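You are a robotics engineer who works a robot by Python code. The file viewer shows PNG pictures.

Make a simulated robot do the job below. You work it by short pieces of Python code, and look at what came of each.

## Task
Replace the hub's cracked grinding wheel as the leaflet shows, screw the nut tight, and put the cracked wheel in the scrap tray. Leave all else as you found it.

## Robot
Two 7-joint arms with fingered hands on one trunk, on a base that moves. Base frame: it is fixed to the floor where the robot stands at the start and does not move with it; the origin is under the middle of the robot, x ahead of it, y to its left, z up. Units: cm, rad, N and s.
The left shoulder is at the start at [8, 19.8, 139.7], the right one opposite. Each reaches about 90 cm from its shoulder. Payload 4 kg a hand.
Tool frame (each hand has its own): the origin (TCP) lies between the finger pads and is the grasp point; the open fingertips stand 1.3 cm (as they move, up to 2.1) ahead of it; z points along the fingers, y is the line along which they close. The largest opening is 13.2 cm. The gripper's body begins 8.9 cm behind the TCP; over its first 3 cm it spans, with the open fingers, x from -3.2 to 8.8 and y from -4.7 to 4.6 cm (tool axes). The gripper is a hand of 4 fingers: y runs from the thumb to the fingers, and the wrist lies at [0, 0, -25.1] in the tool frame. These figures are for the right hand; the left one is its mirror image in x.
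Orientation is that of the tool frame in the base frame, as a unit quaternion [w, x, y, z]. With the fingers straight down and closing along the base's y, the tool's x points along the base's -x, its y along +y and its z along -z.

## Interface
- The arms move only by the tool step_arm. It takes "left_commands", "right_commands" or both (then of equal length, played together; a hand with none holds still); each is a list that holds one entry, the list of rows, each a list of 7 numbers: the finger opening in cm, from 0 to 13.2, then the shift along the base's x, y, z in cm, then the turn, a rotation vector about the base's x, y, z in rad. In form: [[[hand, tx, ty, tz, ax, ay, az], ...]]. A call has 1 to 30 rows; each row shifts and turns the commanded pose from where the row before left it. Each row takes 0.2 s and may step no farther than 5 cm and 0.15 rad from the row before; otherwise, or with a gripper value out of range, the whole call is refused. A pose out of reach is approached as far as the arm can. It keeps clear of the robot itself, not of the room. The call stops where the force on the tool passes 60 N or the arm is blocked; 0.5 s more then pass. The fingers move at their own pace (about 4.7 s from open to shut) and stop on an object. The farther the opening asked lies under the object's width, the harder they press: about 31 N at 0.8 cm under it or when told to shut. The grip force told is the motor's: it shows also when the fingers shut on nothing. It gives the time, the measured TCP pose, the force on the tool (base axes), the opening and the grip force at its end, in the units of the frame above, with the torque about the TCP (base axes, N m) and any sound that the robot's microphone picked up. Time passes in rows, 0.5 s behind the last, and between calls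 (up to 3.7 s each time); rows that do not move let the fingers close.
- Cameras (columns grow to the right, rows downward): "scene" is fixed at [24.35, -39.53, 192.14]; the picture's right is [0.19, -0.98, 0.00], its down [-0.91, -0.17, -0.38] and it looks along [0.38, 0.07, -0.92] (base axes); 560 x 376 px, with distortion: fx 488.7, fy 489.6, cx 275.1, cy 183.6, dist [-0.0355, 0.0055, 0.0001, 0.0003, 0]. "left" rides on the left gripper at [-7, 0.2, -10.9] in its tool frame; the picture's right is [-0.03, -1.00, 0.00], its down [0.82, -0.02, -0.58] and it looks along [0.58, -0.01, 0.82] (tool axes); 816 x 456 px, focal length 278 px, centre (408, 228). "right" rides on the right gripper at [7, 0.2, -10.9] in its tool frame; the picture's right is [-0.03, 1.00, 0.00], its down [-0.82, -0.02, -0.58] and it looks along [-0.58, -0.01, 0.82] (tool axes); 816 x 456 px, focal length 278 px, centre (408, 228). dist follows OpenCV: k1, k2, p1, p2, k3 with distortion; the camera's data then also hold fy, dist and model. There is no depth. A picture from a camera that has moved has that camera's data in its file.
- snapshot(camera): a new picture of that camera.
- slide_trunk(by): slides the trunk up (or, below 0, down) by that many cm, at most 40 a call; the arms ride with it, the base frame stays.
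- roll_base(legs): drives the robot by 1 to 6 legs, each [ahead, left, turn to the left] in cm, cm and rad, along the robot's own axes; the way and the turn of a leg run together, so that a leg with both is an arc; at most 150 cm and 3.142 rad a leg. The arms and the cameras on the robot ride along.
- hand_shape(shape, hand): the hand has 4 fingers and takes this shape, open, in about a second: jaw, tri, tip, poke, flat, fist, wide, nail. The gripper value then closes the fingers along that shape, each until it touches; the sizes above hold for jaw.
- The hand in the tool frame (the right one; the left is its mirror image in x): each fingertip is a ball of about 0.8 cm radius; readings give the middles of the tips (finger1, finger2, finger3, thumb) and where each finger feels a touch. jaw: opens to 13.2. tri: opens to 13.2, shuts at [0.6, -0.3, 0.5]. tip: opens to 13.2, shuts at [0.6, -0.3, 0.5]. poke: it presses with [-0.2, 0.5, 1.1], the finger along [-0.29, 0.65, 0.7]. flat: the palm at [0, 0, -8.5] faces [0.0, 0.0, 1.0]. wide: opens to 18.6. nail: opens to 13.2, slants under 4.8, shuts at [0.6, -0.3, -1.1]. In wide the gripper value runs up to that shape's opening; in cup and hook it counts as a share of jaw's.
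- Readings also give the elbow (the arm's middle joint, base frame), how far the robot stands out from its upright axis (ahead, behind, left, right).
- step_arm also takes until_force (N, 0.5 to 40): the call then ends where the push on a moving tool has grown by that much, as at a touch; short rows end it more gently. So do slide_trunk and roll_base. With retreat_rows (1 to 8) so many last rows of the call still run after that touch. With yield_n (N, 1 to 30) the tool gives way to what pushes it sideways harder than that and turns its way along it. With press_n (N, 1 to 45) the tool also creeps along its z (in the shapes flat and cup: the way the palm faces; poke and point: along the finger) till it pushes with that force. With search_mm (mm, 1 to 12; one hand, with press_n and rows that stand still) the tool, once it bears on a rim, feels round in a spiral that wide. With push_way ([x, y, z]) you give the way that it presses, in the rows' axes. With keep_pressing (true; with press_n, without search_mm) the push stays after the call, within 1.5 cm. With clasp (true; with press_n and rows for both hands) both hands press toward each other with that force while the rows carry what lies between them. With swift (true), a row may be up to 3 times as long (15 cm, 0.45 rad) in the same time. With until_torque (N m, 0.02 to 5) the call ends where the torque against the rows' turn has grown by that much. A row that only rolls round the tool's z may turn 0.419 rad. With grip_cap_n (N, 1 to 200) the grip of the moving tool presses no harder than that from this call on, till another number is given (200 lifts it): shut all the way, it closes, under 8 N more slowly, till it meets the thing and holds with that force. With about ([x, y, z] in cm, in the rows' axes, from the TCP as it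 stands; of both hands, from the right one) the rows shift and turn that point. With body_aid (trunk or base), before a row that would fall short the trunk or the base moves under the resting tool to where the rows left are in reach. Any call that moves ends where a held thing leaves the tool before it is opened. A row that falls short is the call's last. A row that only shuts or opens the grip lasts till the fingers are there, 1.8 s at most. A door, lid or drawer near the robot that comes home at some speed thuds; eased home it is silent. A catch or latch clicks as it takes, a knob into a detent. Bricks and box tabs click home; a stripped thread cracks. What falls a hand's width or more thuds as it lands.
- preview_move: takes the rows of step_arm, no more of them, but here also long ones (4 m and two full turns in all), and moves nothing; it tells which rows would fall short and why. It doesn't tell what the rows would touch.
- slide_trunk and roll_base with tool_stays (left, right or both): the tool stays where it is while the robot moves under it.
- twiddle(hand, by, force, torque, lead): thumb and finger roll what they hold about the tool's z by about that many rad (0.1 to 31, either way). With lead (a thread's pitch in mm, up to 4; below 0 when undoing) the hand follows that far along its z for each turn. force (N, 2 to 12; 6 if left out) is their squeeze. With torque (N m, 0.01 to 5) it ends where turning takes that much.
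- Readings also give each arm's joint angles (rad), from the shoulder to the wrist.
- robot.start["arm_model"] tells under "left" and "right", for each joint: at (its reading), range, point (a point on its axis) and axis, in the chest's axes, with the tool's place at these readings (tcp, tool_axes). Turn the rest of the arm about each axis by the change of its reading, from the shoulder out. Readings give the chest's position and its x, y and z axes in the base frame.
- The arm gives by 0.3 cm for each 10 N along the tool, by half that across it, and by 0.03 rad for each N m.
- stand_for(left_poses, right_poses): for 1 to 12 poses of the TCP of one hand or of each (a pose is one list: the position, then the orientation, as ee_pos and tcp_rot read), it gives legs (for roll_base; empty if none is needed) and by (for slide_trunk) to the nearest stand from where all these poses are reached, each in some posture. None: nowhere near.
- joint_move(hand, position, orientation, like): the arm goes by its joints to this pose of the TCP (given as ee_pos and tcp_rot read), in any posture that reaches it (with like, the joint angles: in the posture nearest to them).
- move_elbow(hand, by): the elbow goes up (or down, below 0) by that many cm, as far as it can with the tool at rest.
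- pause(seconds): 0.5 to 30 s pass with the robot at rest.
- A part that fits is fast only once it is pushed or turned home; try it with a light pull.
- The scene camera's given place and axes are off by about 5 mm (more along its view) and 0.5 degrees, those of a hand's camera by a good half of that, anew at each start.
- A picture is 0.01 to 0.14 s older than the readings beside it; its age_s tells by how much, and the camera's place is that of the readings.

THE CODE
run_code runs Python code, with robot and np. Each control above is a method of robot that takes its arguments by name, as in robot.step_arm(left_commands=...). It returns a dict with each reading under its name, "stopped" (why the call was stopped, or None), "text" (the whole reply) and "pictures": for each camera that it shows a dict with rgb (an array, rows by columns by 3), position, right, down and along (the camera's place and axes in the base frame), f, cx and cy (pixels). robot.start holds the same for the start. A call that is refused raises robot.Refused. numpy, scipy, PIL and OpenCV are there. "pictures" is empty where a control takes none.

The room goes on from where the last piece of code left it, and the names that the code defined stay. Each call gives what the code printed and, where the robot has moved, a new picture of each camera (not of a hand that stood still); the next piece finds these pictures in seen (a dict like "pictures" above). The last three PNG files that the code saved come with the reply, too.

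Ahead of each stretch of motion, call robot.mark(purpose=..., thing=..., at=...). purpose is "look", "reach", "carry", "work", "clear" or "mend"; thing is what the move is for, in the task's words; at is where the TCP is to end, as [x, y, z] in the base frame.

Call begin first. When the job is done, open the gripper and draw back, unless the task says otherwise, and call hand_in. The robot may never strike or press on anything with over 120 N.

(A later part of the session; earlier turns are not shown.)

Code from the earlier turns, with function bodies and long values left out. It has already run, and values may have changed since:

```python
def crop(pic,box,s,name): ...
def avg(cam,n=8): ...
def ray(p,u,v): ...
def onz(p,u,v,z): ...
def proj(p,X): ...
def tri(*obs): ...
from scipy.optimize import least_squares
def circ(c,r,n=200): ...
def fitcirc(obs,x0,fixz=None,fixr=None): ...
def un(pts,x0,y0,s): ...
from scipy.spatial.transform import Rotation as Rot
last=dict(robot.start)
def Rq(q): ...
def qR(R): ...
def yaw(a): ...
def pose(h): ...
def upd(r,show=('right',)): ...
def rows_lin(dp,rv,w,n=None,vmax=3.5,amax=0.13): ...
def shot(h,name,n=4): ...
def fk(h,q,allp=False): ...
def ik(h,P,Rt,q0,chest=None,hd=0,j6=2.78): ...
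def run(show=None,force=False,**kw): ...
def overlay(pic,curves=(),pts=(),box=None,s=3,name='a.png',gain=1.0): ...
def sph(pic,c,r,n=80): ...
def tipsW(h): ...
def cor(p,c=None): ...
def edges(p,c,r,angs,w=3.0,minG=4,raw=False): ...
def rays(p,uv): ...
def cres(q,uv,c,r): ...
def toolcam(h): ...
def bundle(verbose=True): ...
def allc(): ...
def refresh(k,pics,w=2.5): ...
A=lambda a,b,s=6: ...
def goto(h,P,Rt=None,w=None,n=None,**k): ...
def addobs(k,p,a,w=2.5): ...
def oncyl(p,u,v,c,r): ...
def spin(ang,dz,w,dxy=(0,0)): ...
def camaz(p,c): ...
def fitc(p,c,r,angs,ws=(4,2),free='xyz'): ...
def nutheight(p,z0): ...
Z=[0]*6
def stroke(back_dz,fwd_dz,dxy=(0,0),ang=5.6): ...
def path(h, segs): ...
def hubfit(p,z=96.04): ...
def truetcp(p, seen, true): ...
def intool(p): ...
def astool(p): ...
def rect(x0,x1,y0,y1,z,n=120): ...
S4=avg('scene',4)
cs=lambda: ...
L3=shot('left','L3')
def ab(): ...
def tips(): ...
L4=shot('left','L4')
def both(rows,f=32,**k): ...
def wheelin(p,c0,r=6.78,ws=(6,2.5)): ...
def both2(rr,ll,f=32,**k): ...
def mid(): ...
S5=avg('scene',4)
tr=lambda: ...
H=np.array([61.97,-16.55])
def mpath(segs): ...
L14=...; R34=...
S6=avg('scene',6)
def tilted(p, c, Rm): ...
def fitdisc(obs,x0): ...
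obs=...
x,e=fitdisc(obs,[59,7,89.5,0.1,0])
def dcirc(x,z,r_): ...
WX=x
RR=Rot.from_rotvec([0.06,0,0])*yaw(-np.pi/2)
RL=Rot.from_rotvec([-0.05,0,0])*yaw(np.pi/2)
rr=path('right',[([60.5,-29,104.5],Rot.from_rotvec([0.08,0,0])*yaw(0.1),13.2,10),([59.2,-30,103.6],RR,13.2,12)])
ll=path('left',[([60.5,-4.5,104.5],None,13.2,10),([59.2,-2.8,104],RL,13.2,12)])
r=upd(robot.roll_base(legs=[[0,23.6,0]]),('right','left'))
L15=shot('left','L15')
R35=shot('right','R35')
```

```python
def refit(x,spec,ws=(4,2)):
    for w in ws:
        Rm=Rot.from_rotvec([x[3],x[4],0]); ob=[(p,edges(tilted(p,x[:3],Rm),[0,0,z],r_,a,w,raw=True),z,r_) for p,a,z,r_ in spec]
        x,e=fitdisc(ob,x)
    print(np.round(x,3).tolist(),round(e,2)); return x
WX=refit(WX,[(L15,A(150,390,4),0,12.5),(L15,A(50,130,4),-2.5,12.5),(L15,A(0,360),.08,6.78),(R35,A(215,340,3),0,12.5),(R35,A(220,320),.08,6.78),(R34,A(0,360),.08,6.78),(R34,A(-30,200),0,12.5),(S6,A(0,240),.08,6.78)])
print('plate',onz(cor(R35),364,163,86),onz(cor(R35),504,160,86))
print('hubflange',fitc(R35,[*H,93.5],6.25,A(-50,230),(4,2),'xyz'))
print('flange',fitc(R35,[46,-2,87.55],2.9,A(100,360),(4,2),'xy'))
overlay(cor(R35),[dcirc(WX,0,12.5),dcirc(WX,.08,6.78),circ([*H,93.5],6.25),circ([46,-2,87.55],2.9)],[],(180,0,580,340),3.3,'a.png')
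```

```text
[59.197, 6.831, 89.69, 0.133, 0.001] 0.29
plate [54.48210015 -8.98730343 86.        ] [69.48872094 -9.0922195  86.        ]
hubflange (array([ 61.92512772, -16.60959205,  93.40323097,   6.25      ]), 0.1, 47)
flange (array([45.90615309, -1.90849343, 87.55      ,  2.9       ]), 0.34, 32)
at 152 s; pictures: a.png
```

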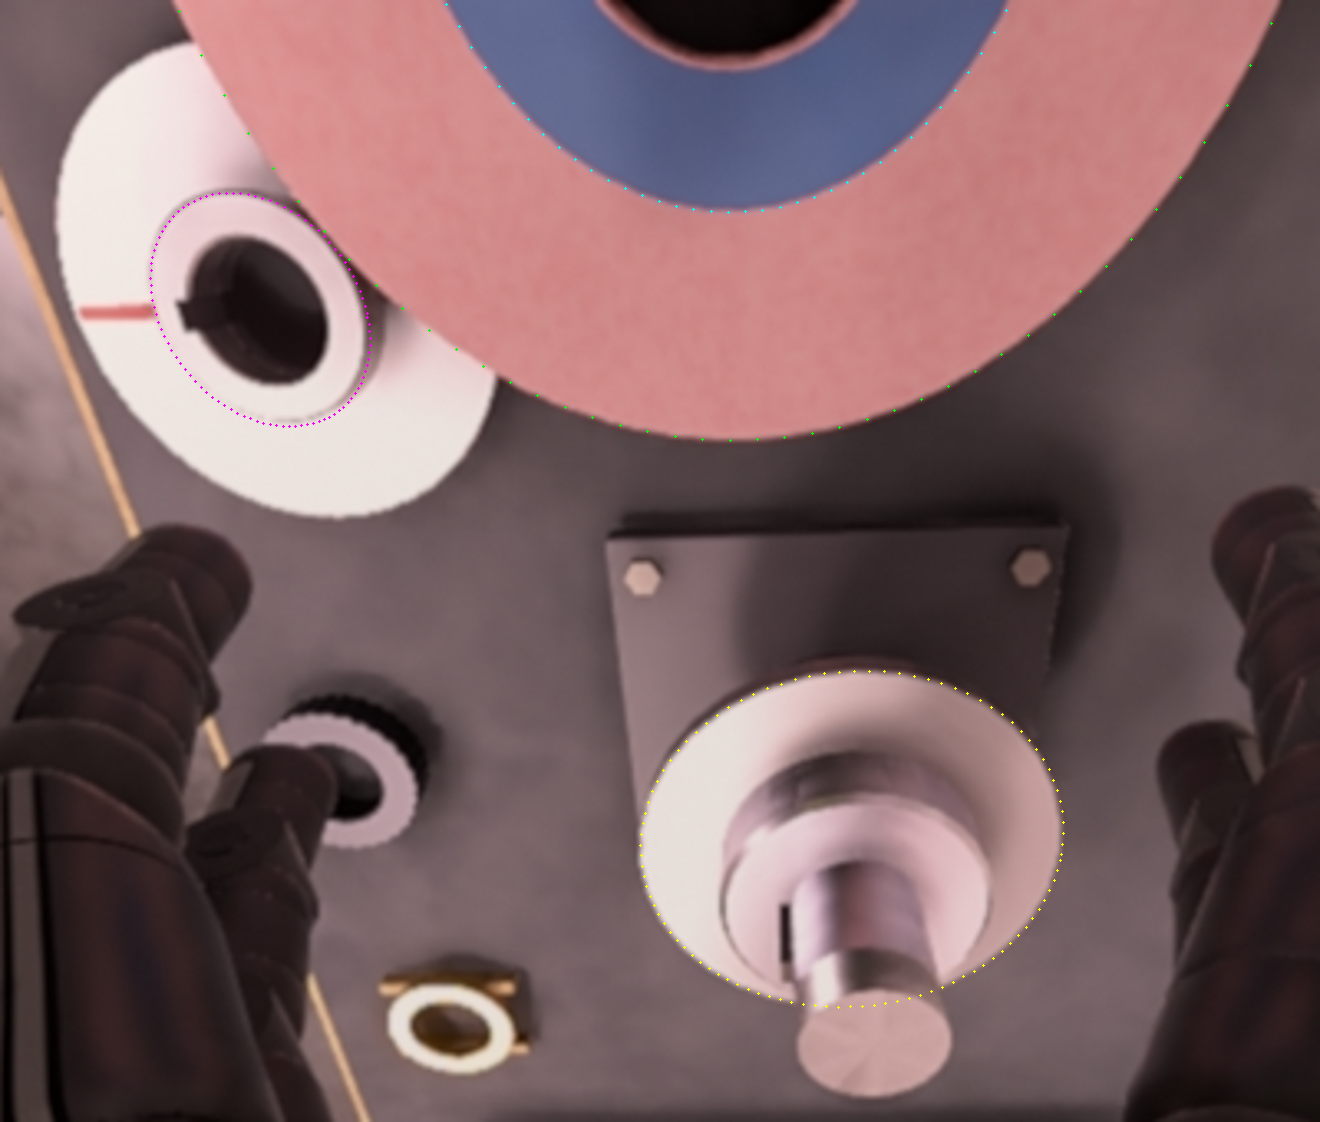

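```python
rr=path('right',[([59.2,-6.2,96],RR,13.2,3)]);ll=path('left',[([59.2,20.8,97.5],RL,13.2,3)])
r=run(right_commands=[rr],left_commands=[ll])
rr=path('right',[([59.2,-6.35,90],RR,13.2,4),([59.2,-6.35,87.4],RR,13.2,4)]);ll=path('left',[([59.2,20.4,92.7],RL,13.2,4),([59.2,20.2,90.1],RL,13.2,4)])
r=run(right_commands=[rr],left_commands=[ll],until_force=6)
L16=shot('left','L16'); R36=shot('right','R36')
print(tipsW('right').round(2),tipsW('left').round(2))
x=refit(WX,[(L16,A(62,120,2),0,12.5),(L16,A(62,120,2),-2.5,12.5),(L16,A(0,360),.08,6.78)]);print(x[:3]-truetcp(L16,0,0))
```

```text
t 154.3 stopped: None
right [59.2, -6.31, 95.88] yaw/p/r [-1.571e+00  1.000e-03  6.400e-02] F [-0.6, 1.1, 0.3] M [0.02, 0.03, -0.01] w 13.18 g 0.1 q [0.223, 0.531, 0.122, 1.246, 2.248, 2.466, 1.979]
left [59.12, 20.53, 97.53] yaw/p/r [ 1.574  0.003 -0.051] F [-0.5, 0.4, 1.3] M [-0.03, 0.02, -0.01] w 13.18 g 0.1 q [-0.401, 0.609, 0.202, 1.044, 2.339, 2.32, -0.435]
  > left joints allow a turn about the tool's z of: [2.618, -3.316]
  > right joints allow a turn about the tool's z of: [1.047, -5.236]
t 158.1 stopped: None
right [59.18, -6.35, 87.4] yaw/p/r [-1.571 -0.003  0.057] F [0.2, -1.1, 0.2] M [-0.01, 0.01, -0.02] w 13.18 g 0.1 q [0.222, 0.569, -0.033, 1.124, 2.512, 2.046, 2.236]
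left [59.25, 20.18, 90.05] yaw/p/r [ 1.574  0.003 -0.051] F [-0.7, -0.4, -0.5] M [0.01, 0.01, -0.03] w 13.18 g 0.0 q [-0.405, 0.668, 0.044, 0.929, 2.539, 1.979, -0.239]
  > left joints allow a turn about the tool's z of: [2.793, -3.142]
  > right joints allow a turn about the tool's z of: [0.698, -5.236]
left noise 6.5919708399481145
right noise 3.632843197589028
[[66.62 -4.45 86.89]
 [66.55 -8.1  86.82]
 [51.94 -8.13 86.63]
 [51.81 -4.59 86.94]] [[51.87 21.95 89.46]
 [51.83 18.35 89.64]
 [66.77 18.37 89.62]
 [66.57 22.04 89.41]]
[59.339, 6.746, 89.469, 0.126, -0.001] 0.34
[ 1.29888084e-02 -1.35516846e+01 -5.73969353e-01]
at 158 s; pictures: scene, right, left
```

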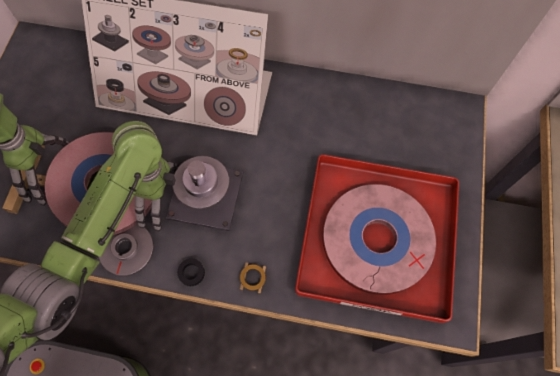

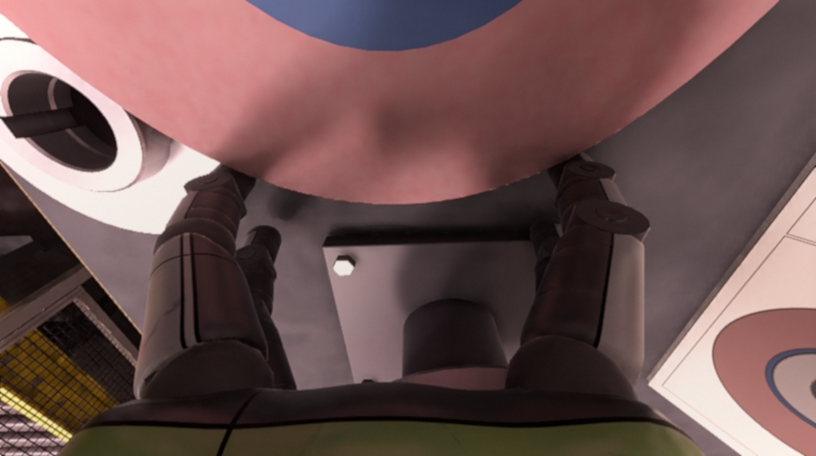

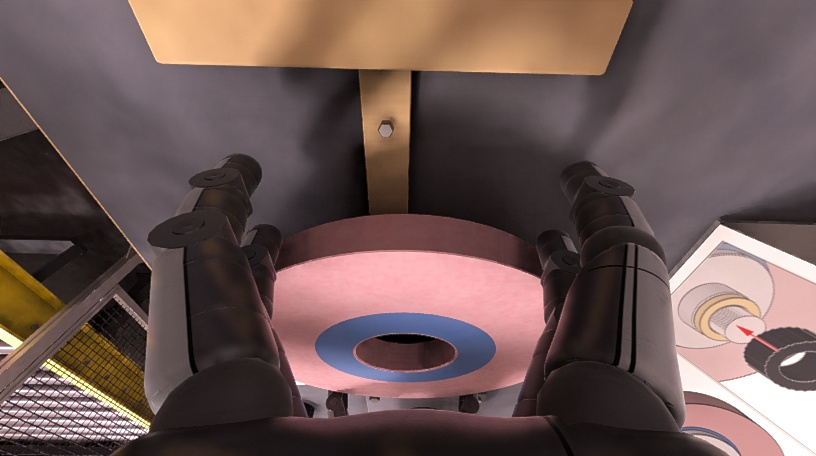

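```python
rr=[[13.2,0.0,0.2,0,0,0,0]]+[[13.2]+Z]*7
ll=[[13.2,0.0,-0.5,-0.3,0,0,0]]+[[13.2]+Z]*7
r=run(right_commands=[rr],left_commands=[ll],clasp=True,press_n=38); tips()
L17=shot('left','L17'); R37=shot('right','R37')
def wl(p,x0):
    x=refit(np.array(x0,float),[(p,A(62,120,2),0,12.5),(p,A(62,120,2),-2.5,12.5),(p,A(0,360),.08,6.78)],(6,3,2));print('  from left TCP',(x[:3]-truetcp(p,0,0)).round(2),'edge',round(x[2]+10.35*x[3]-truetcp(p,0,0)[2],2));return x
def wr(p,x0):
    x0=np.array(x0,float);Rm=Rot.from_rotvec([x0[3],x0[4],0]);c=x0[:3]
    for w in(8,3,2):
        ob=[(edges(tilted(p,c,Rm),[0,0,z],r_,a,w,raw=True),z,r_) for a,z,r_ in[(np.r_[A(200,228,2),A(245,297,2),A(314,340,2)],0,12.5),(A(225,315,3),.08,6.78)]]
        c=least_squares(lambda c:np.concatenate([cres(tilted(p,c,Rm),uv,np.array([0,0,z]),r_) for uv,z,r_ in ob]),c,loss='soft_l1',f_scale=.4).x
    t=truetcp(p,0,0);print('  right sees',c.round(2),'from TCP',(c-t).round(2),'edge',round(c[2]-10.35*x0[3]-t[2],2));return c
x=wl(L17,WX);wr(R37,x)
```

```text
t 160.2 stopped: None
right [59.19, -5.6, 87.54] yaw/p/r [-1.582 -0.007  0.047] F [0.1, -36.5, -4.9] M [0.21, 0.08, -0.12] w 13.21 g 0.0 q [0.204, 0.557, -0.026, 1.136, 2.499, 2.051, 2.26]
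left [59.33, 19.12, 89.63] yaw/p/r [ 1.568e+00  1.000e-03 -5.200e-02] F [-1.0, 39.4, 6.0] M [-0.37, 0.08, -0.28] w 13.22 g 0.1 q [-0.422, 0.709, 0.016, 0.876, 2.567, 1.922, -0.197]
  > left_mean force: [-0.91, 33.54, 4.99]
  > left_touch: [-, [2.2, 7.46, -0.59], [2.3, -7.45, -0.22], -]
  > right_mean force: [0.07, -30.99, -3.6]
  > right_touch: [[2.19, 7.11, -0.58], -, -, [2.15, -7.17, -0.7]]
  > left joints allow a turn about the tool's z of: [2.793, -3.142]
  > right joints allow a turn about the tool's z of: [0.698, -5.236]
right [[1.85, 7.59, 0.49], [-1.78, 7.37, 0.5], [-1.82, -7.24, 0.65], [1.83, -7.62, 0.47]]
left [[-1.82, 7.37, 0.52], [1.79, 7.94, 0.22], [1.81, -7.77, 0.31], [-1.87, -7.33, 0.52]]
left noise 2.71080063177442
right noise 3.145573265493705
[59.267, 6.619, 89.507, 0.13, -0.002] 0.2
  from left TCP [ -0.07 -12.43   0.06] edge 1.41
  right sees [59.33  6.83 89.64] from TCP [ 0.09 12.39  2.07] edge 0.72
at 160 s; pictures: scene, right, left
```

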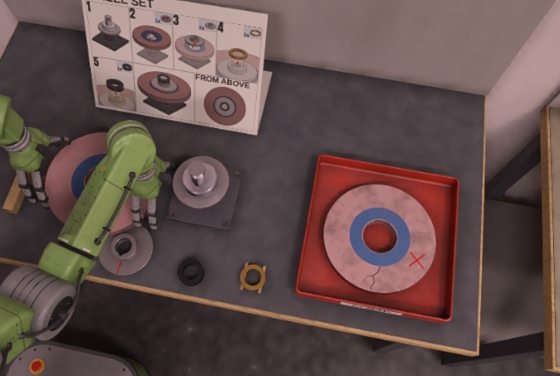

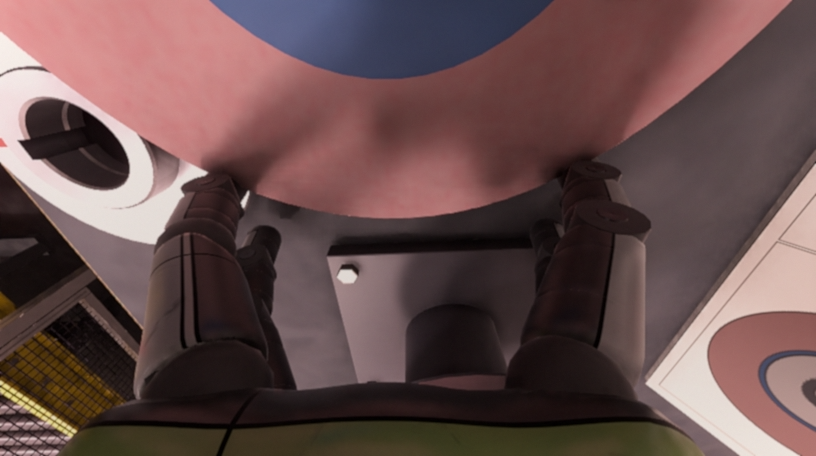

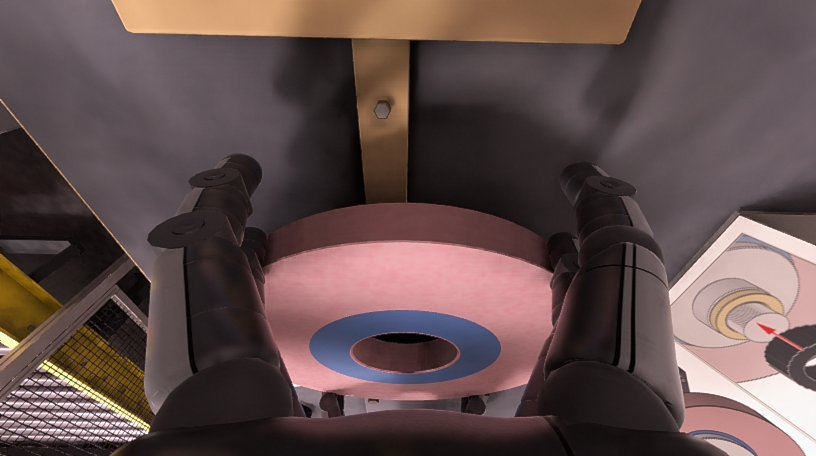

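```python
robot.mark(purpose='carry',thing='new wheel',at=[H[0],H[1]-12.5,95.1])
r=both2(rows_lin([0,0,4.5],[0,0,0],13.2,8),rows_lin([0,0.2,2.0],[0,0,0],13.2,8),38)
L18=shot('left','L18'); R38=shot('right','R38')
x=wl(L18,[*(mid()+[0,0,1.0]),0.01,0]);wr(R38,x)
```

```text
t 162.3 stopped: None
right [59.17, -5.66, 91.49] yaw/p/r [-1.574 -0.004  0.035] F [1.2, -38.2, -11.6] M [-0.15, -0.12, -0.02] w 13.18 g 0.1 q [0.197, 0.51, 0.061, 1.232, 2.365, 2.257, 2.14]
left [59.24, 19.28, 90.49] yaw/p/r [ 1.571  0.006 -0.037] F [-0.3, 37.9, -12.5] M [-0.19, 0.09, -0.18] w 13.22 g 0.1 q [-0.426, 0.672, 0.056, 0.922, 2.513, 2.005, -0.234]
  > left_touch: [-, [2.2, 7.12, -0.98], [2.17, -7.12, -1.05], -]
  > right_touch: [[2.23, 7.16, -0.37], -, -, [2.14, -7.12, -0.41]]
  > left joints allow a turn about the tool's z of: [2.793, -3.142]
  > right joints allow a turn about the tool's z of: [0.873, -5.236]
right [[1.76, 7.46, 0.51], [-1.78, 7.37, 0.5], [-1.82, -7.24, 0.65], [1.85, -7.46, 0.5]]
left [[-1.82, 7.37, 0.52], [1.86, 7.6, 0.44], [1.79, -7.61, 0.5], [-1.87, -7.33, 0.52]]
left noise 1.351951965570542
right noise 1.767628257204899
[59.293, 6.775, 91.788, -0.023, 0.001] 0.21
  from left TCP [  0.09 -12.51   1.41] edge 1.17
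  right sees [59.3   6.85 91.94] from TCP [ 0.05 12.53  0.42] edge 0.66
at 162 s; pictures: scene, right, left
```

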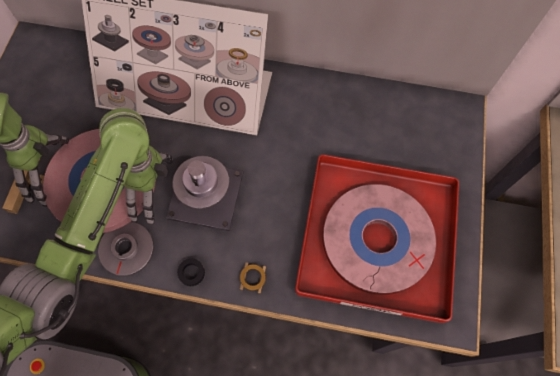

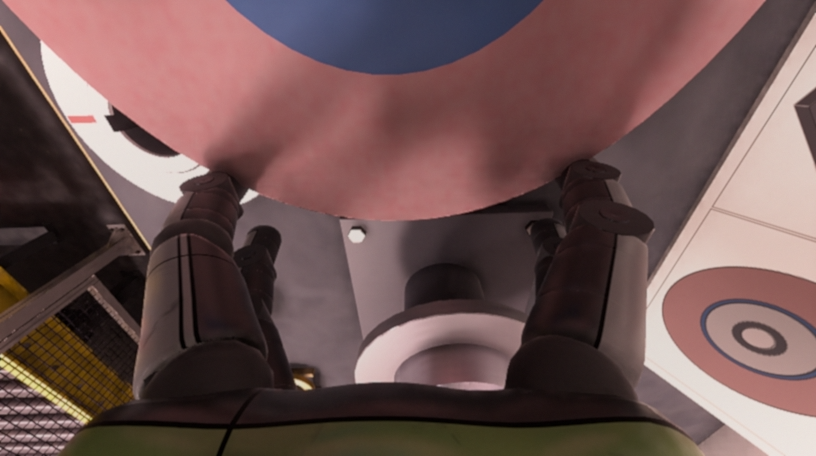

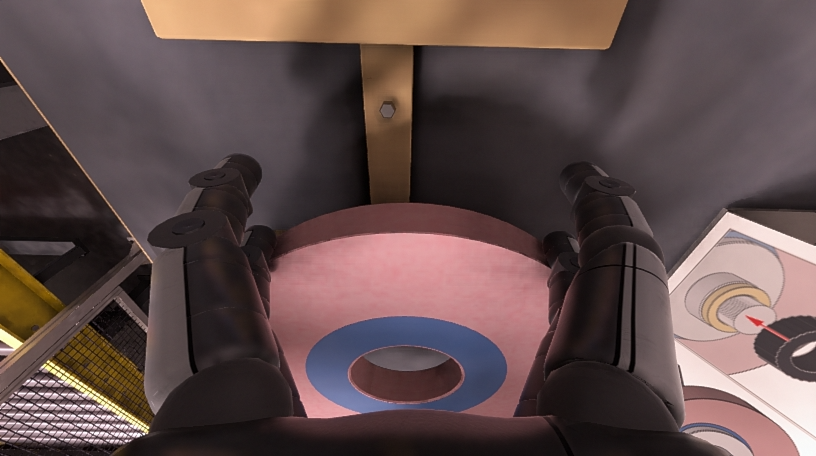

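```python
r=both2(rows_lin([2.6,0,9.6],[0,0,0],13.2,9),rows_lin([2.6,0,10.1],[0,0,0],13.2,9),38)
L19=shot('left','L19'); R39=shot('right','R39')
x=wl(L19,[*(mid()+[0,0,0.9]),0.0,0]);wr(R39,x);print(last['trunk travel left (down, up)'])
```

```text
t 164.6 stopped: None
right [61.76, -5.65, 101.03] yaw/p/r [-1.579 -0.     0.037] F [1.8, -38.1, -11.2] M [-0.04, 0.01, -0.11] w 13.21 g 0.1 q [0.19, 0.585, 0.234, 1.168, 2.093, 2.628, 1.887]
left [62.08, 19.27, 100.56] yaw/p/r [ 1.565  0.004 -0.035] F [-1.8, 38.9, -12.8] M [-0.09, 0.0, -0.38] w 13.22 g 0.0 q [-0.408, 0.745, 0.204, 0.897, 2.325, 2.314, -0.435]
  > left_touch: [-, [2.21, 7.21, -0.93], [2.19, -7.08, -0.81], -]
  > right_touch: [[2.21, 7.07, -0.58], -, -, [2.28, -7.05, -0.38]]
  > left joints allow a turn about the tool's z of: [2.618, -3.316]
  > right joints allow a turn about the tool's z of: [1.047, -5.236]
right [[1.72, 7.6, 0.42], [-1.78, 7.37, 0.5], [-1.82, -7.24, 0.65], [1.74, -7.47, 0.51]]
left [[-1.82, 7.37, 0.52], [1.86, 7.6, 0.44], [1.82, -7.48, 0.45], [-1.87, -7.33, 0.52]]
left noise 2.229886267274409
right noise 2.6759679040227295
[62.086, 6.64, 101.596, 0.001, -0.002] 0.25
  from left TCP [ -0.05 -12.57   1.1 ] edge 1.11
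  right sees [ 61.96   6.85 101.54] from TCP [ 0.2  12.53  0.65] edge 0.64
[-81.3, 2.7]
at 165 s; pictures: scene, right, left
```

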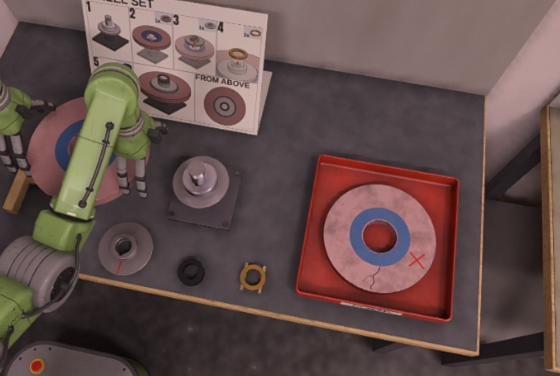

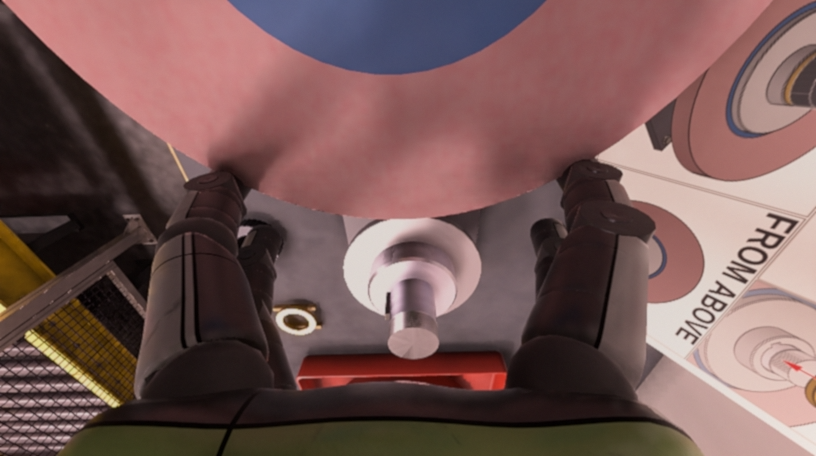

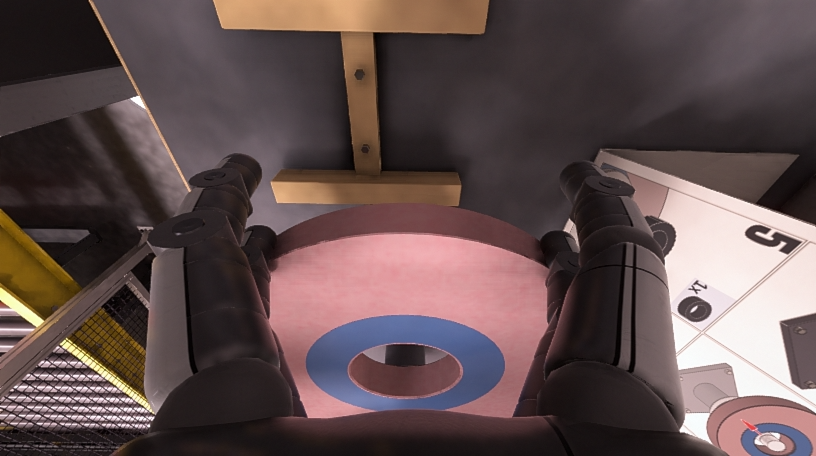

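```python
r=upd(robot.slide_trunk(by=2.6),('right','left'))
L20=shot('left','L20'); x=wl(L20,[*(mid()+[0,0,0.9]),0.0,0])
if x[2]>103.8 and last['left_wrist_force'][1]>30:
    r=upd(robot.roll_base(legs=[[-0.1,-23.2,0]]),('right','left')); tips(); print(last['robot x, y, heading'])
    L21=shot('left','L21'); R40=shot('right','R40')
    x=wl(L21,[*(mid()+[0,0,0.9]),0.0,0]);wr(R40,x)
    S7=avg('scene',4); crop(S7,(130,100,260,230),9,'a.png')
```

```text
t 165.6 stopped: None
right [61.83, -5.86, 103.6] yaw/p/r [-1.579 -0.002  0.035] F [1.2, -38.6, -11.9] M [-0.08, -0.06, -0.11] w 13.17 g 0.0 q [0.19, 0.585, 0.234, 1.166, 2.098, 2.623, 1.892]
left [62.04, 19.2, 103.06] yaw/p/r [ 1.568  0.006 -0.034] F [-1.7, 39.0, -12.4] M [-0.1, 0.04, -0.35] w 13.21 g 0.0 q [-0.408, 0.745, 0.209, 0.888, 2.327, 2.313, -0.433]
  > left_touch: [-, [2.18, 7.05, -0.84], [2.24, -7.05, -0.64], -]
  > right_touch: [[2.2, 7.1, -0.54], -, -, [2.26, -6.96, -0.49]]
left noise 4.504175442586455
[62.077, 6.69, 104.152, 0.001, 0.003] 0.21
  from left TCP [ -0.07 -12.59   1.08] edge 1.09
t 168.3 stopped: None
right [61.63, -29.21, 103.48] yaw/p/r [-1.582 -0.002  0.038] F [2.1, -38.9, -12.7] M [-0.05, -0.02, -0.11] w 13.2 g 0.0 q [0.19, 0.585, 0.236, 1.164, 2.094, 2.625, 1.89]
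left [62.01, -4.18, 103.02] yaw/p/r [ 1.565  0.006 -0.031] F [-1.4, 38.4, -11.6] M [-0.03, 0.03, -0.39] w 13.21 g 0.0 q [-0.408, 0.745, 0.209, 0.89, 2.325, 2.313, -0.435]
  > left_touch: [-, [2.26, 7.13, -0.94], [2.13, -7.07, -0.73], -]
  > right_touch: [[2.24, 7.06, -0.44], -, -, [2.22, -7.05, -0.51]]
right [[1.86, 7.47, 0.46], [-1.78, 7.37, 0.5], [-1.82, -7.24, 0.65], [1.79, -7.45, 0.51]]
left [[-1.82, 7.37, 0.52], [1.86, 7.6, 0.44], [1.82, -7.48, 0.45], [-1.87, -7.33, 0.52]]
[0.41, 0.4, -0.005]
left noise 4.992729754517549
right noise 2.7890174343389424
[61.847, -16.262, 104.23, -0.001, 0.002] 0.22
  from left TCP [ -0.04 -12.57   1.1 ] edge 1.09
  right sees [ 61.87 -16.1  104.2 ] from TCP [ 0.15 12.56  0.64] edge 0.65
scene noise 0.6025760975192512
at 169 s; pictures: scene, right, left, a.png
```

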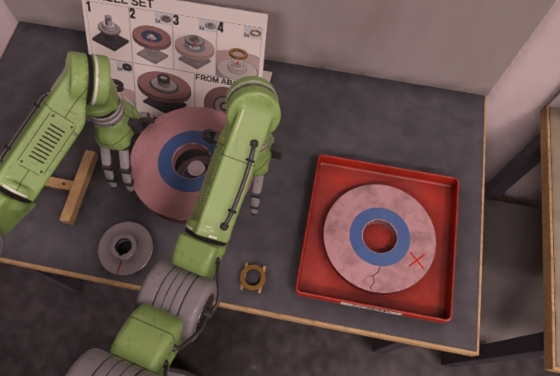

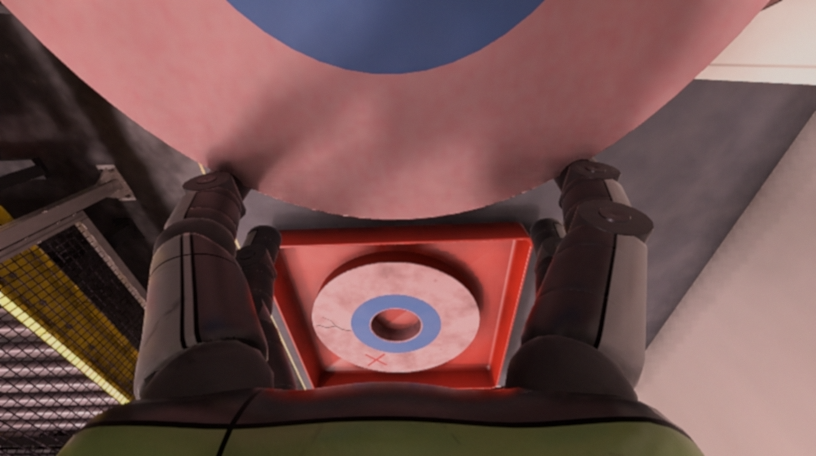

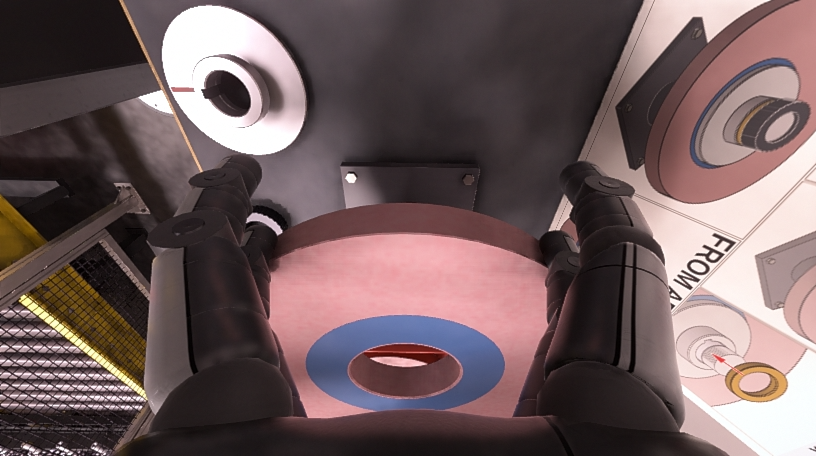

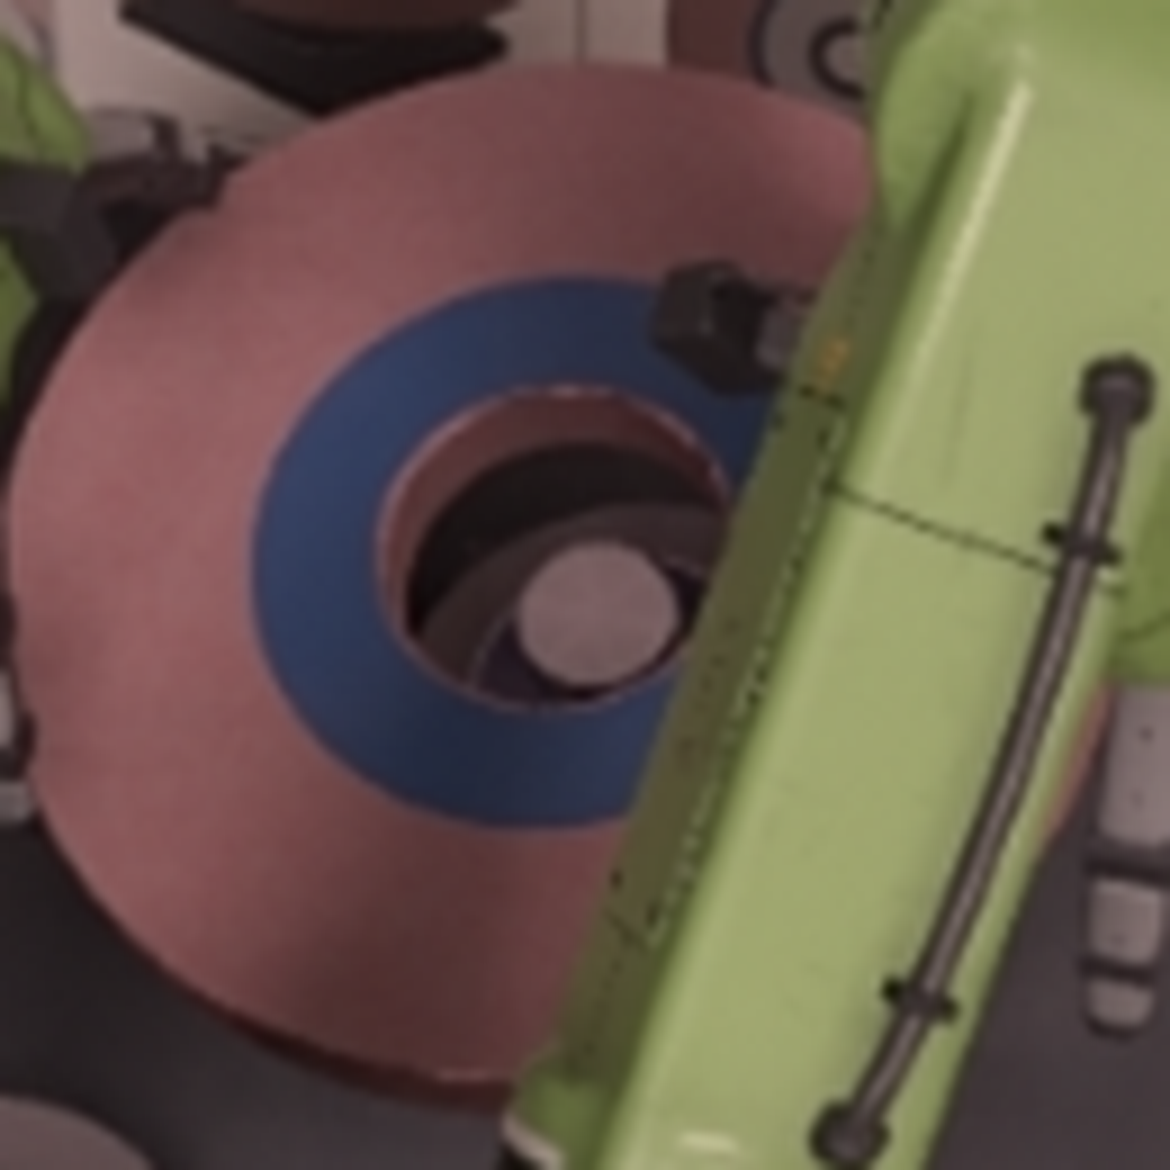

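```python
def scenefit(S,c):
    a=fitc(S,np.array(c)+[0,0,.08],6.78,A(-10,200,4),(3,2),'xy')[0];b=fitc(S,c,12.5,np.r_[A(-35,40,3),A(70,110,3),A(135,185,3)],(3,2),'xy')[0]
    print('  scene sees',a[:2].round(2),b[:2].round(2));return (a[:2]+b[:2])/2
print('reference'); scenefit(S4,[*H,96.04]); wl(L3,[*H,96.04,0,0]); wl(L4,[*H,96.04,0,0]); print('stud in scene',fitc(S5,[*H,100.6],1.75,A(0,360),(2,1.5),'xy'),fitc(S5,[*H,93.5],6.25,A(0,360),(2,1.5),'xy'))
c=scenefit(S7,[61.86,-16.2,104.2])
d=np.r_[H-(c+[61.86,-16.2])/2,-5.3]; print(d)
r=both(rows_lin(d,[0,0,0],13.2,7),38)
def measure():
    L=shot('left','L'); R_=shot('right','R'); S=avg('scene',4)
    x=wl(L,[*(mid()+[0,0,0.9]),0.0,0]);c=wr(R_,x); s=scenefit(S,(x[:3]+c)/2)
    overlay(cor(L),[dcirc(x,0,3.85),circ([*H,100.6],1.75),circ([*H,95.8],3.7),circ([*x[:2],100.6],1.75)],[],(300,300,510,430),6,'b.png',1.3); crop(S,(130,100,260,230),7,'a.png')
    return L,R_,S,x,c,s
L22,R41,S8,x,c,s=measure()
```

```text
reference
  scene sees [ 61.92 -16.56] [ 61.93 -16.54]
[62.072, -16.8, 95.812, -0.008, -0.003] 0.39
  from left TCP [  0.02 -13.32   0.79] edge 0.71
[61.84, -16.587, 96.011, 0.002, -0.0] 0.38
  from left TCP [ -0.15 -12.62   0.91] edge 0.93
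stud in scene (array([ 61.93989189, -16.54481747, 100.6       ,   1.75      ]), 0.1, 44) (array([ 61.95860763, -16.51477933,  93.5       ,   6.25      ]), 0.3, 60)
  scene sees [ 61.86 -16.21] [ 61.86 -16.16]
[ 0.10933667 -0.3567707  -5.3       ]
t 170.6 stopped: None
right [61.76, -29.36, 98.32] yaw/p/r [-1.579 -0.002  0.035] F [0.8, -38.5, -12.2] M [-0.1, -0.04, -0.1] w 13.17 g 0.0 q [0.197, 0.613, 0.091, 1.154, 2.3, 2.354, 2.084]
left [61.98, -4.16, 97.9] yaw/p/r [ 1.568  0.007 -0.033] F [-1.0, 38.6, -11.6] M [-0.09, 0.01, -0.29] w 13.21 g 0.1 q [-0.414, 0.787, 0.082, 0.829, 2.47, 2.077, -0.288]
  > left_touch: [-, [2.16, 7.08, -0.93], [2.23, -6.98, -0.78], -]
  > right_touch: [[2.3, 6.95, -0.4], -, -, [2.21, -7.0, -0.29]]
  > left joints allow a turn about the tool's z of: [2.793, -3.142]
  > right joints allow a turn about the tool's z of: [0.873, -5.236]
right [[1.83, 7.42, 0.45], [-1.78, 7.37, 0.5], [-1.82, -7.24, 0.65], [1.75, -7.4, 0.5]]
left [[-1.82, 7.37, 0.52], [1.82, 7.48, 0.39], [1.82, -7.48, 0.45], [-1.87, -7.33, 0.52]]
left noise 2.955721538987716
right noise 3.0982832759851937
scene noise 0.6026206052266267
[61.987, -16.952, 98.947, -0.002, 0.007] 0.21
  from left TCP [ -0.   -12.57   1.13] edge 1.11
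  right sees [ 62.05 -16.83  98.98] from TCP [ 0.1  12.57  0.61] edge 0.64
  scene sees [ 61.88 -16.8 ] [ 61.87 -16.83]
at 171 s; pictures: scene, right, left, b.png, a.png
```

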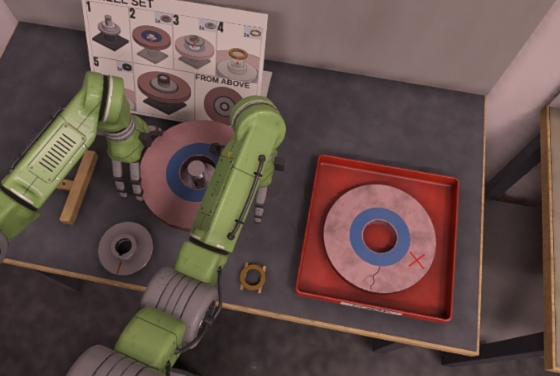

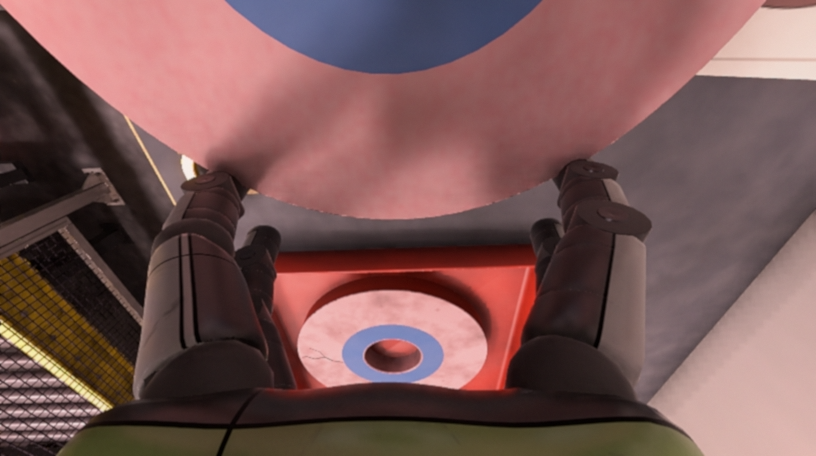

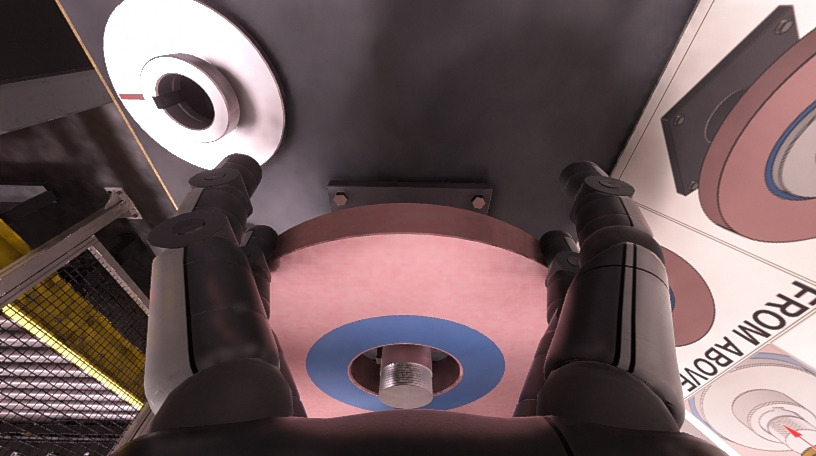

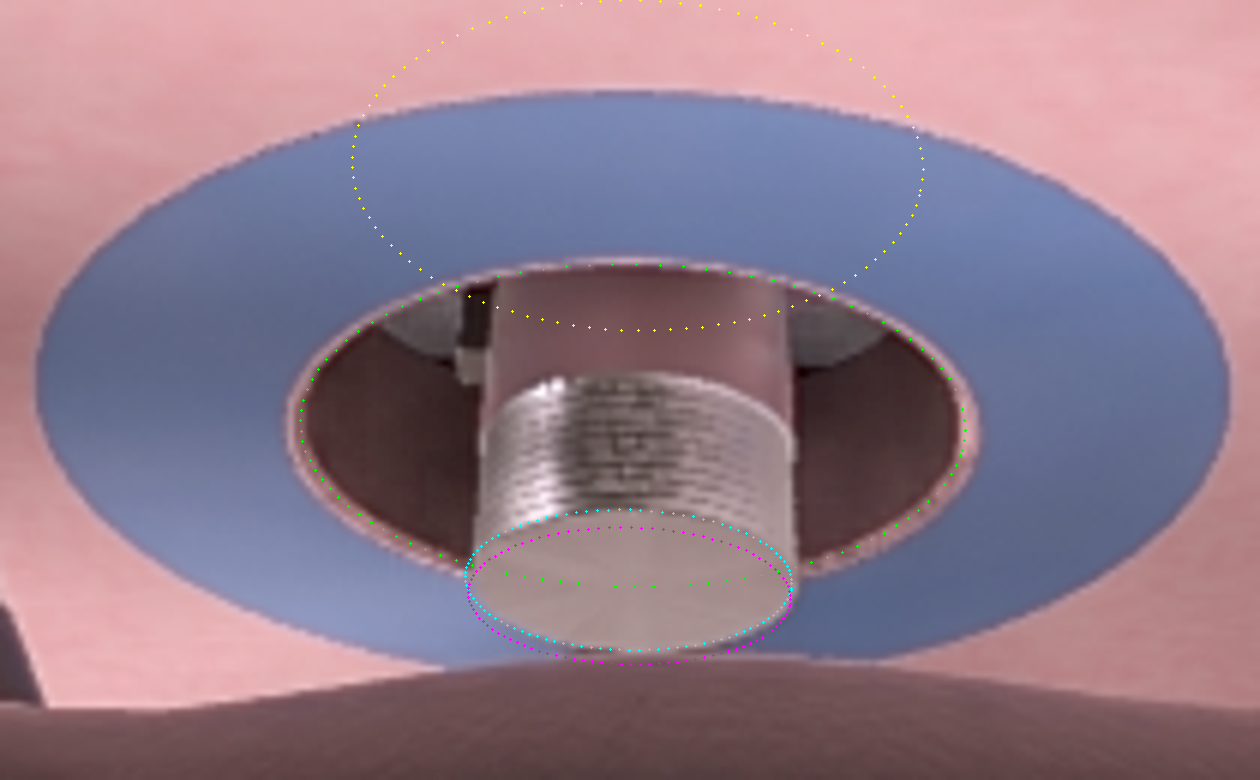

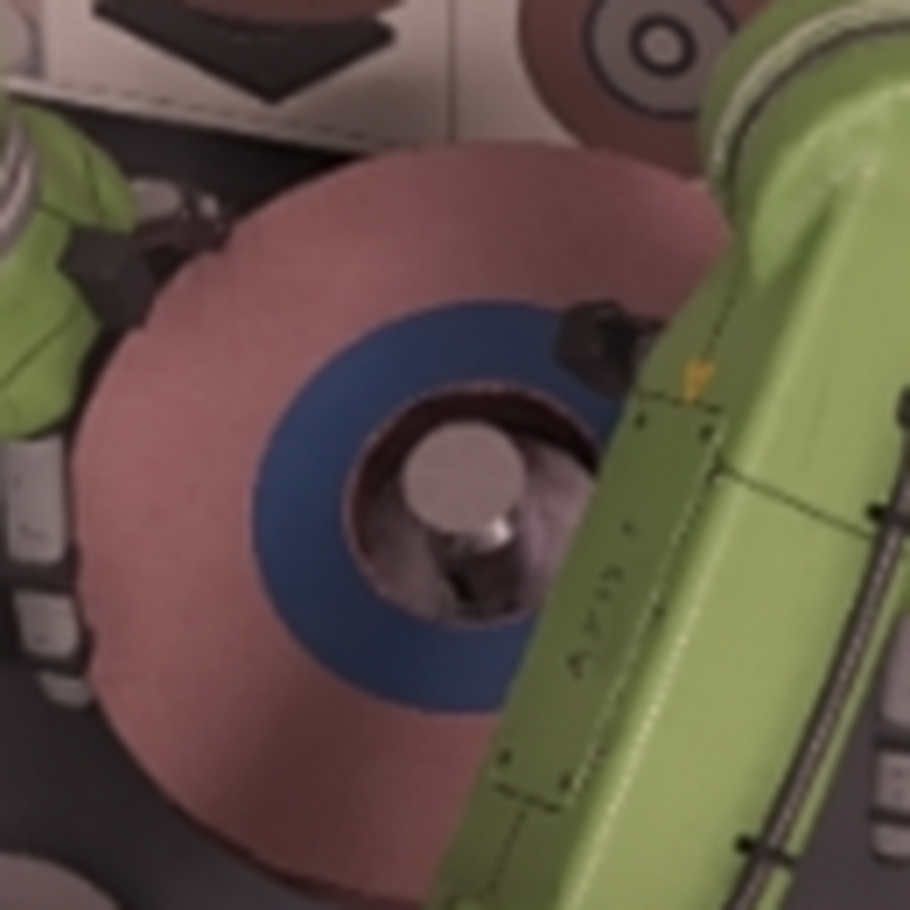

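```python
r=both(rows_lin([0.06,0.27,-0.35],[0,0,0],13.2,2),38)
L23,R42,S9,x,c,s=measure()
```

```text
t 171.5 stopped: None
right [61.87, -28.92, 97.93] yaw/p/r [-1.579 -0.003  0.037] F [0.4, -37.4, -11.6] M [-0.09, 0.02, -0.03] w 13.17 g 0.0 q [0.19, 0.616, 0.082, 1.148, 2.313, 2.337, 2.101]
left [62.04, -3.91, 97.25] yaw/p/r [ 1.568  0.006 -0.031] F [-1.7, 36.9, -11.8] M [-0.11, 0.01, -0.29] w 13.21 g 0.1 q [-0.408, 0.785, 0.075, 0.827, 2.478, 2.063, -0.286]
  > left_touch: [-, [2.19, 7.06, -0.93], [2.28, -6.98, -0.81], -]
  > right_touch: [[2.19, 7.06, -0.29], -, -, [2.16, -6.97, -0.44]]
  > left joints allow a turn about the tool's z of: [2.793, -3.142]
  > right joints allow a turn about the tool's z of: [0.873, -5.236]
right [[1.83, 7.42, 0.45], [-1.78, 7.37, 0.5], [-1.82, -7.24, 0.65], [1.75, -7.4, 0.5]]
left [[-1.82, 7.37, 0.52], [1.82, 7.48, 0.39], [1.82, -7.48, 0.45], [-1.87, -7.33, 0.52]]
left noise 4.023267418923946
right noise 3.240916923675071
scene noise 0.6038325422204108
[61.988, -16.582, 98.606, -0.006, 0.004] 0.22
  from left TCP [-1.000e-02 -1.257e+01  1.190e+00] edge 1.13
  right sees [ 62.02 -16.35  98.51] from TCP [ 0.05 12.57  0.58] edge 0.64
  scene sees [ 61.94 -16.45] [ 61.93 -16.47]
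at 171 s; pictures: scene, right, left, b.png, a.png
```

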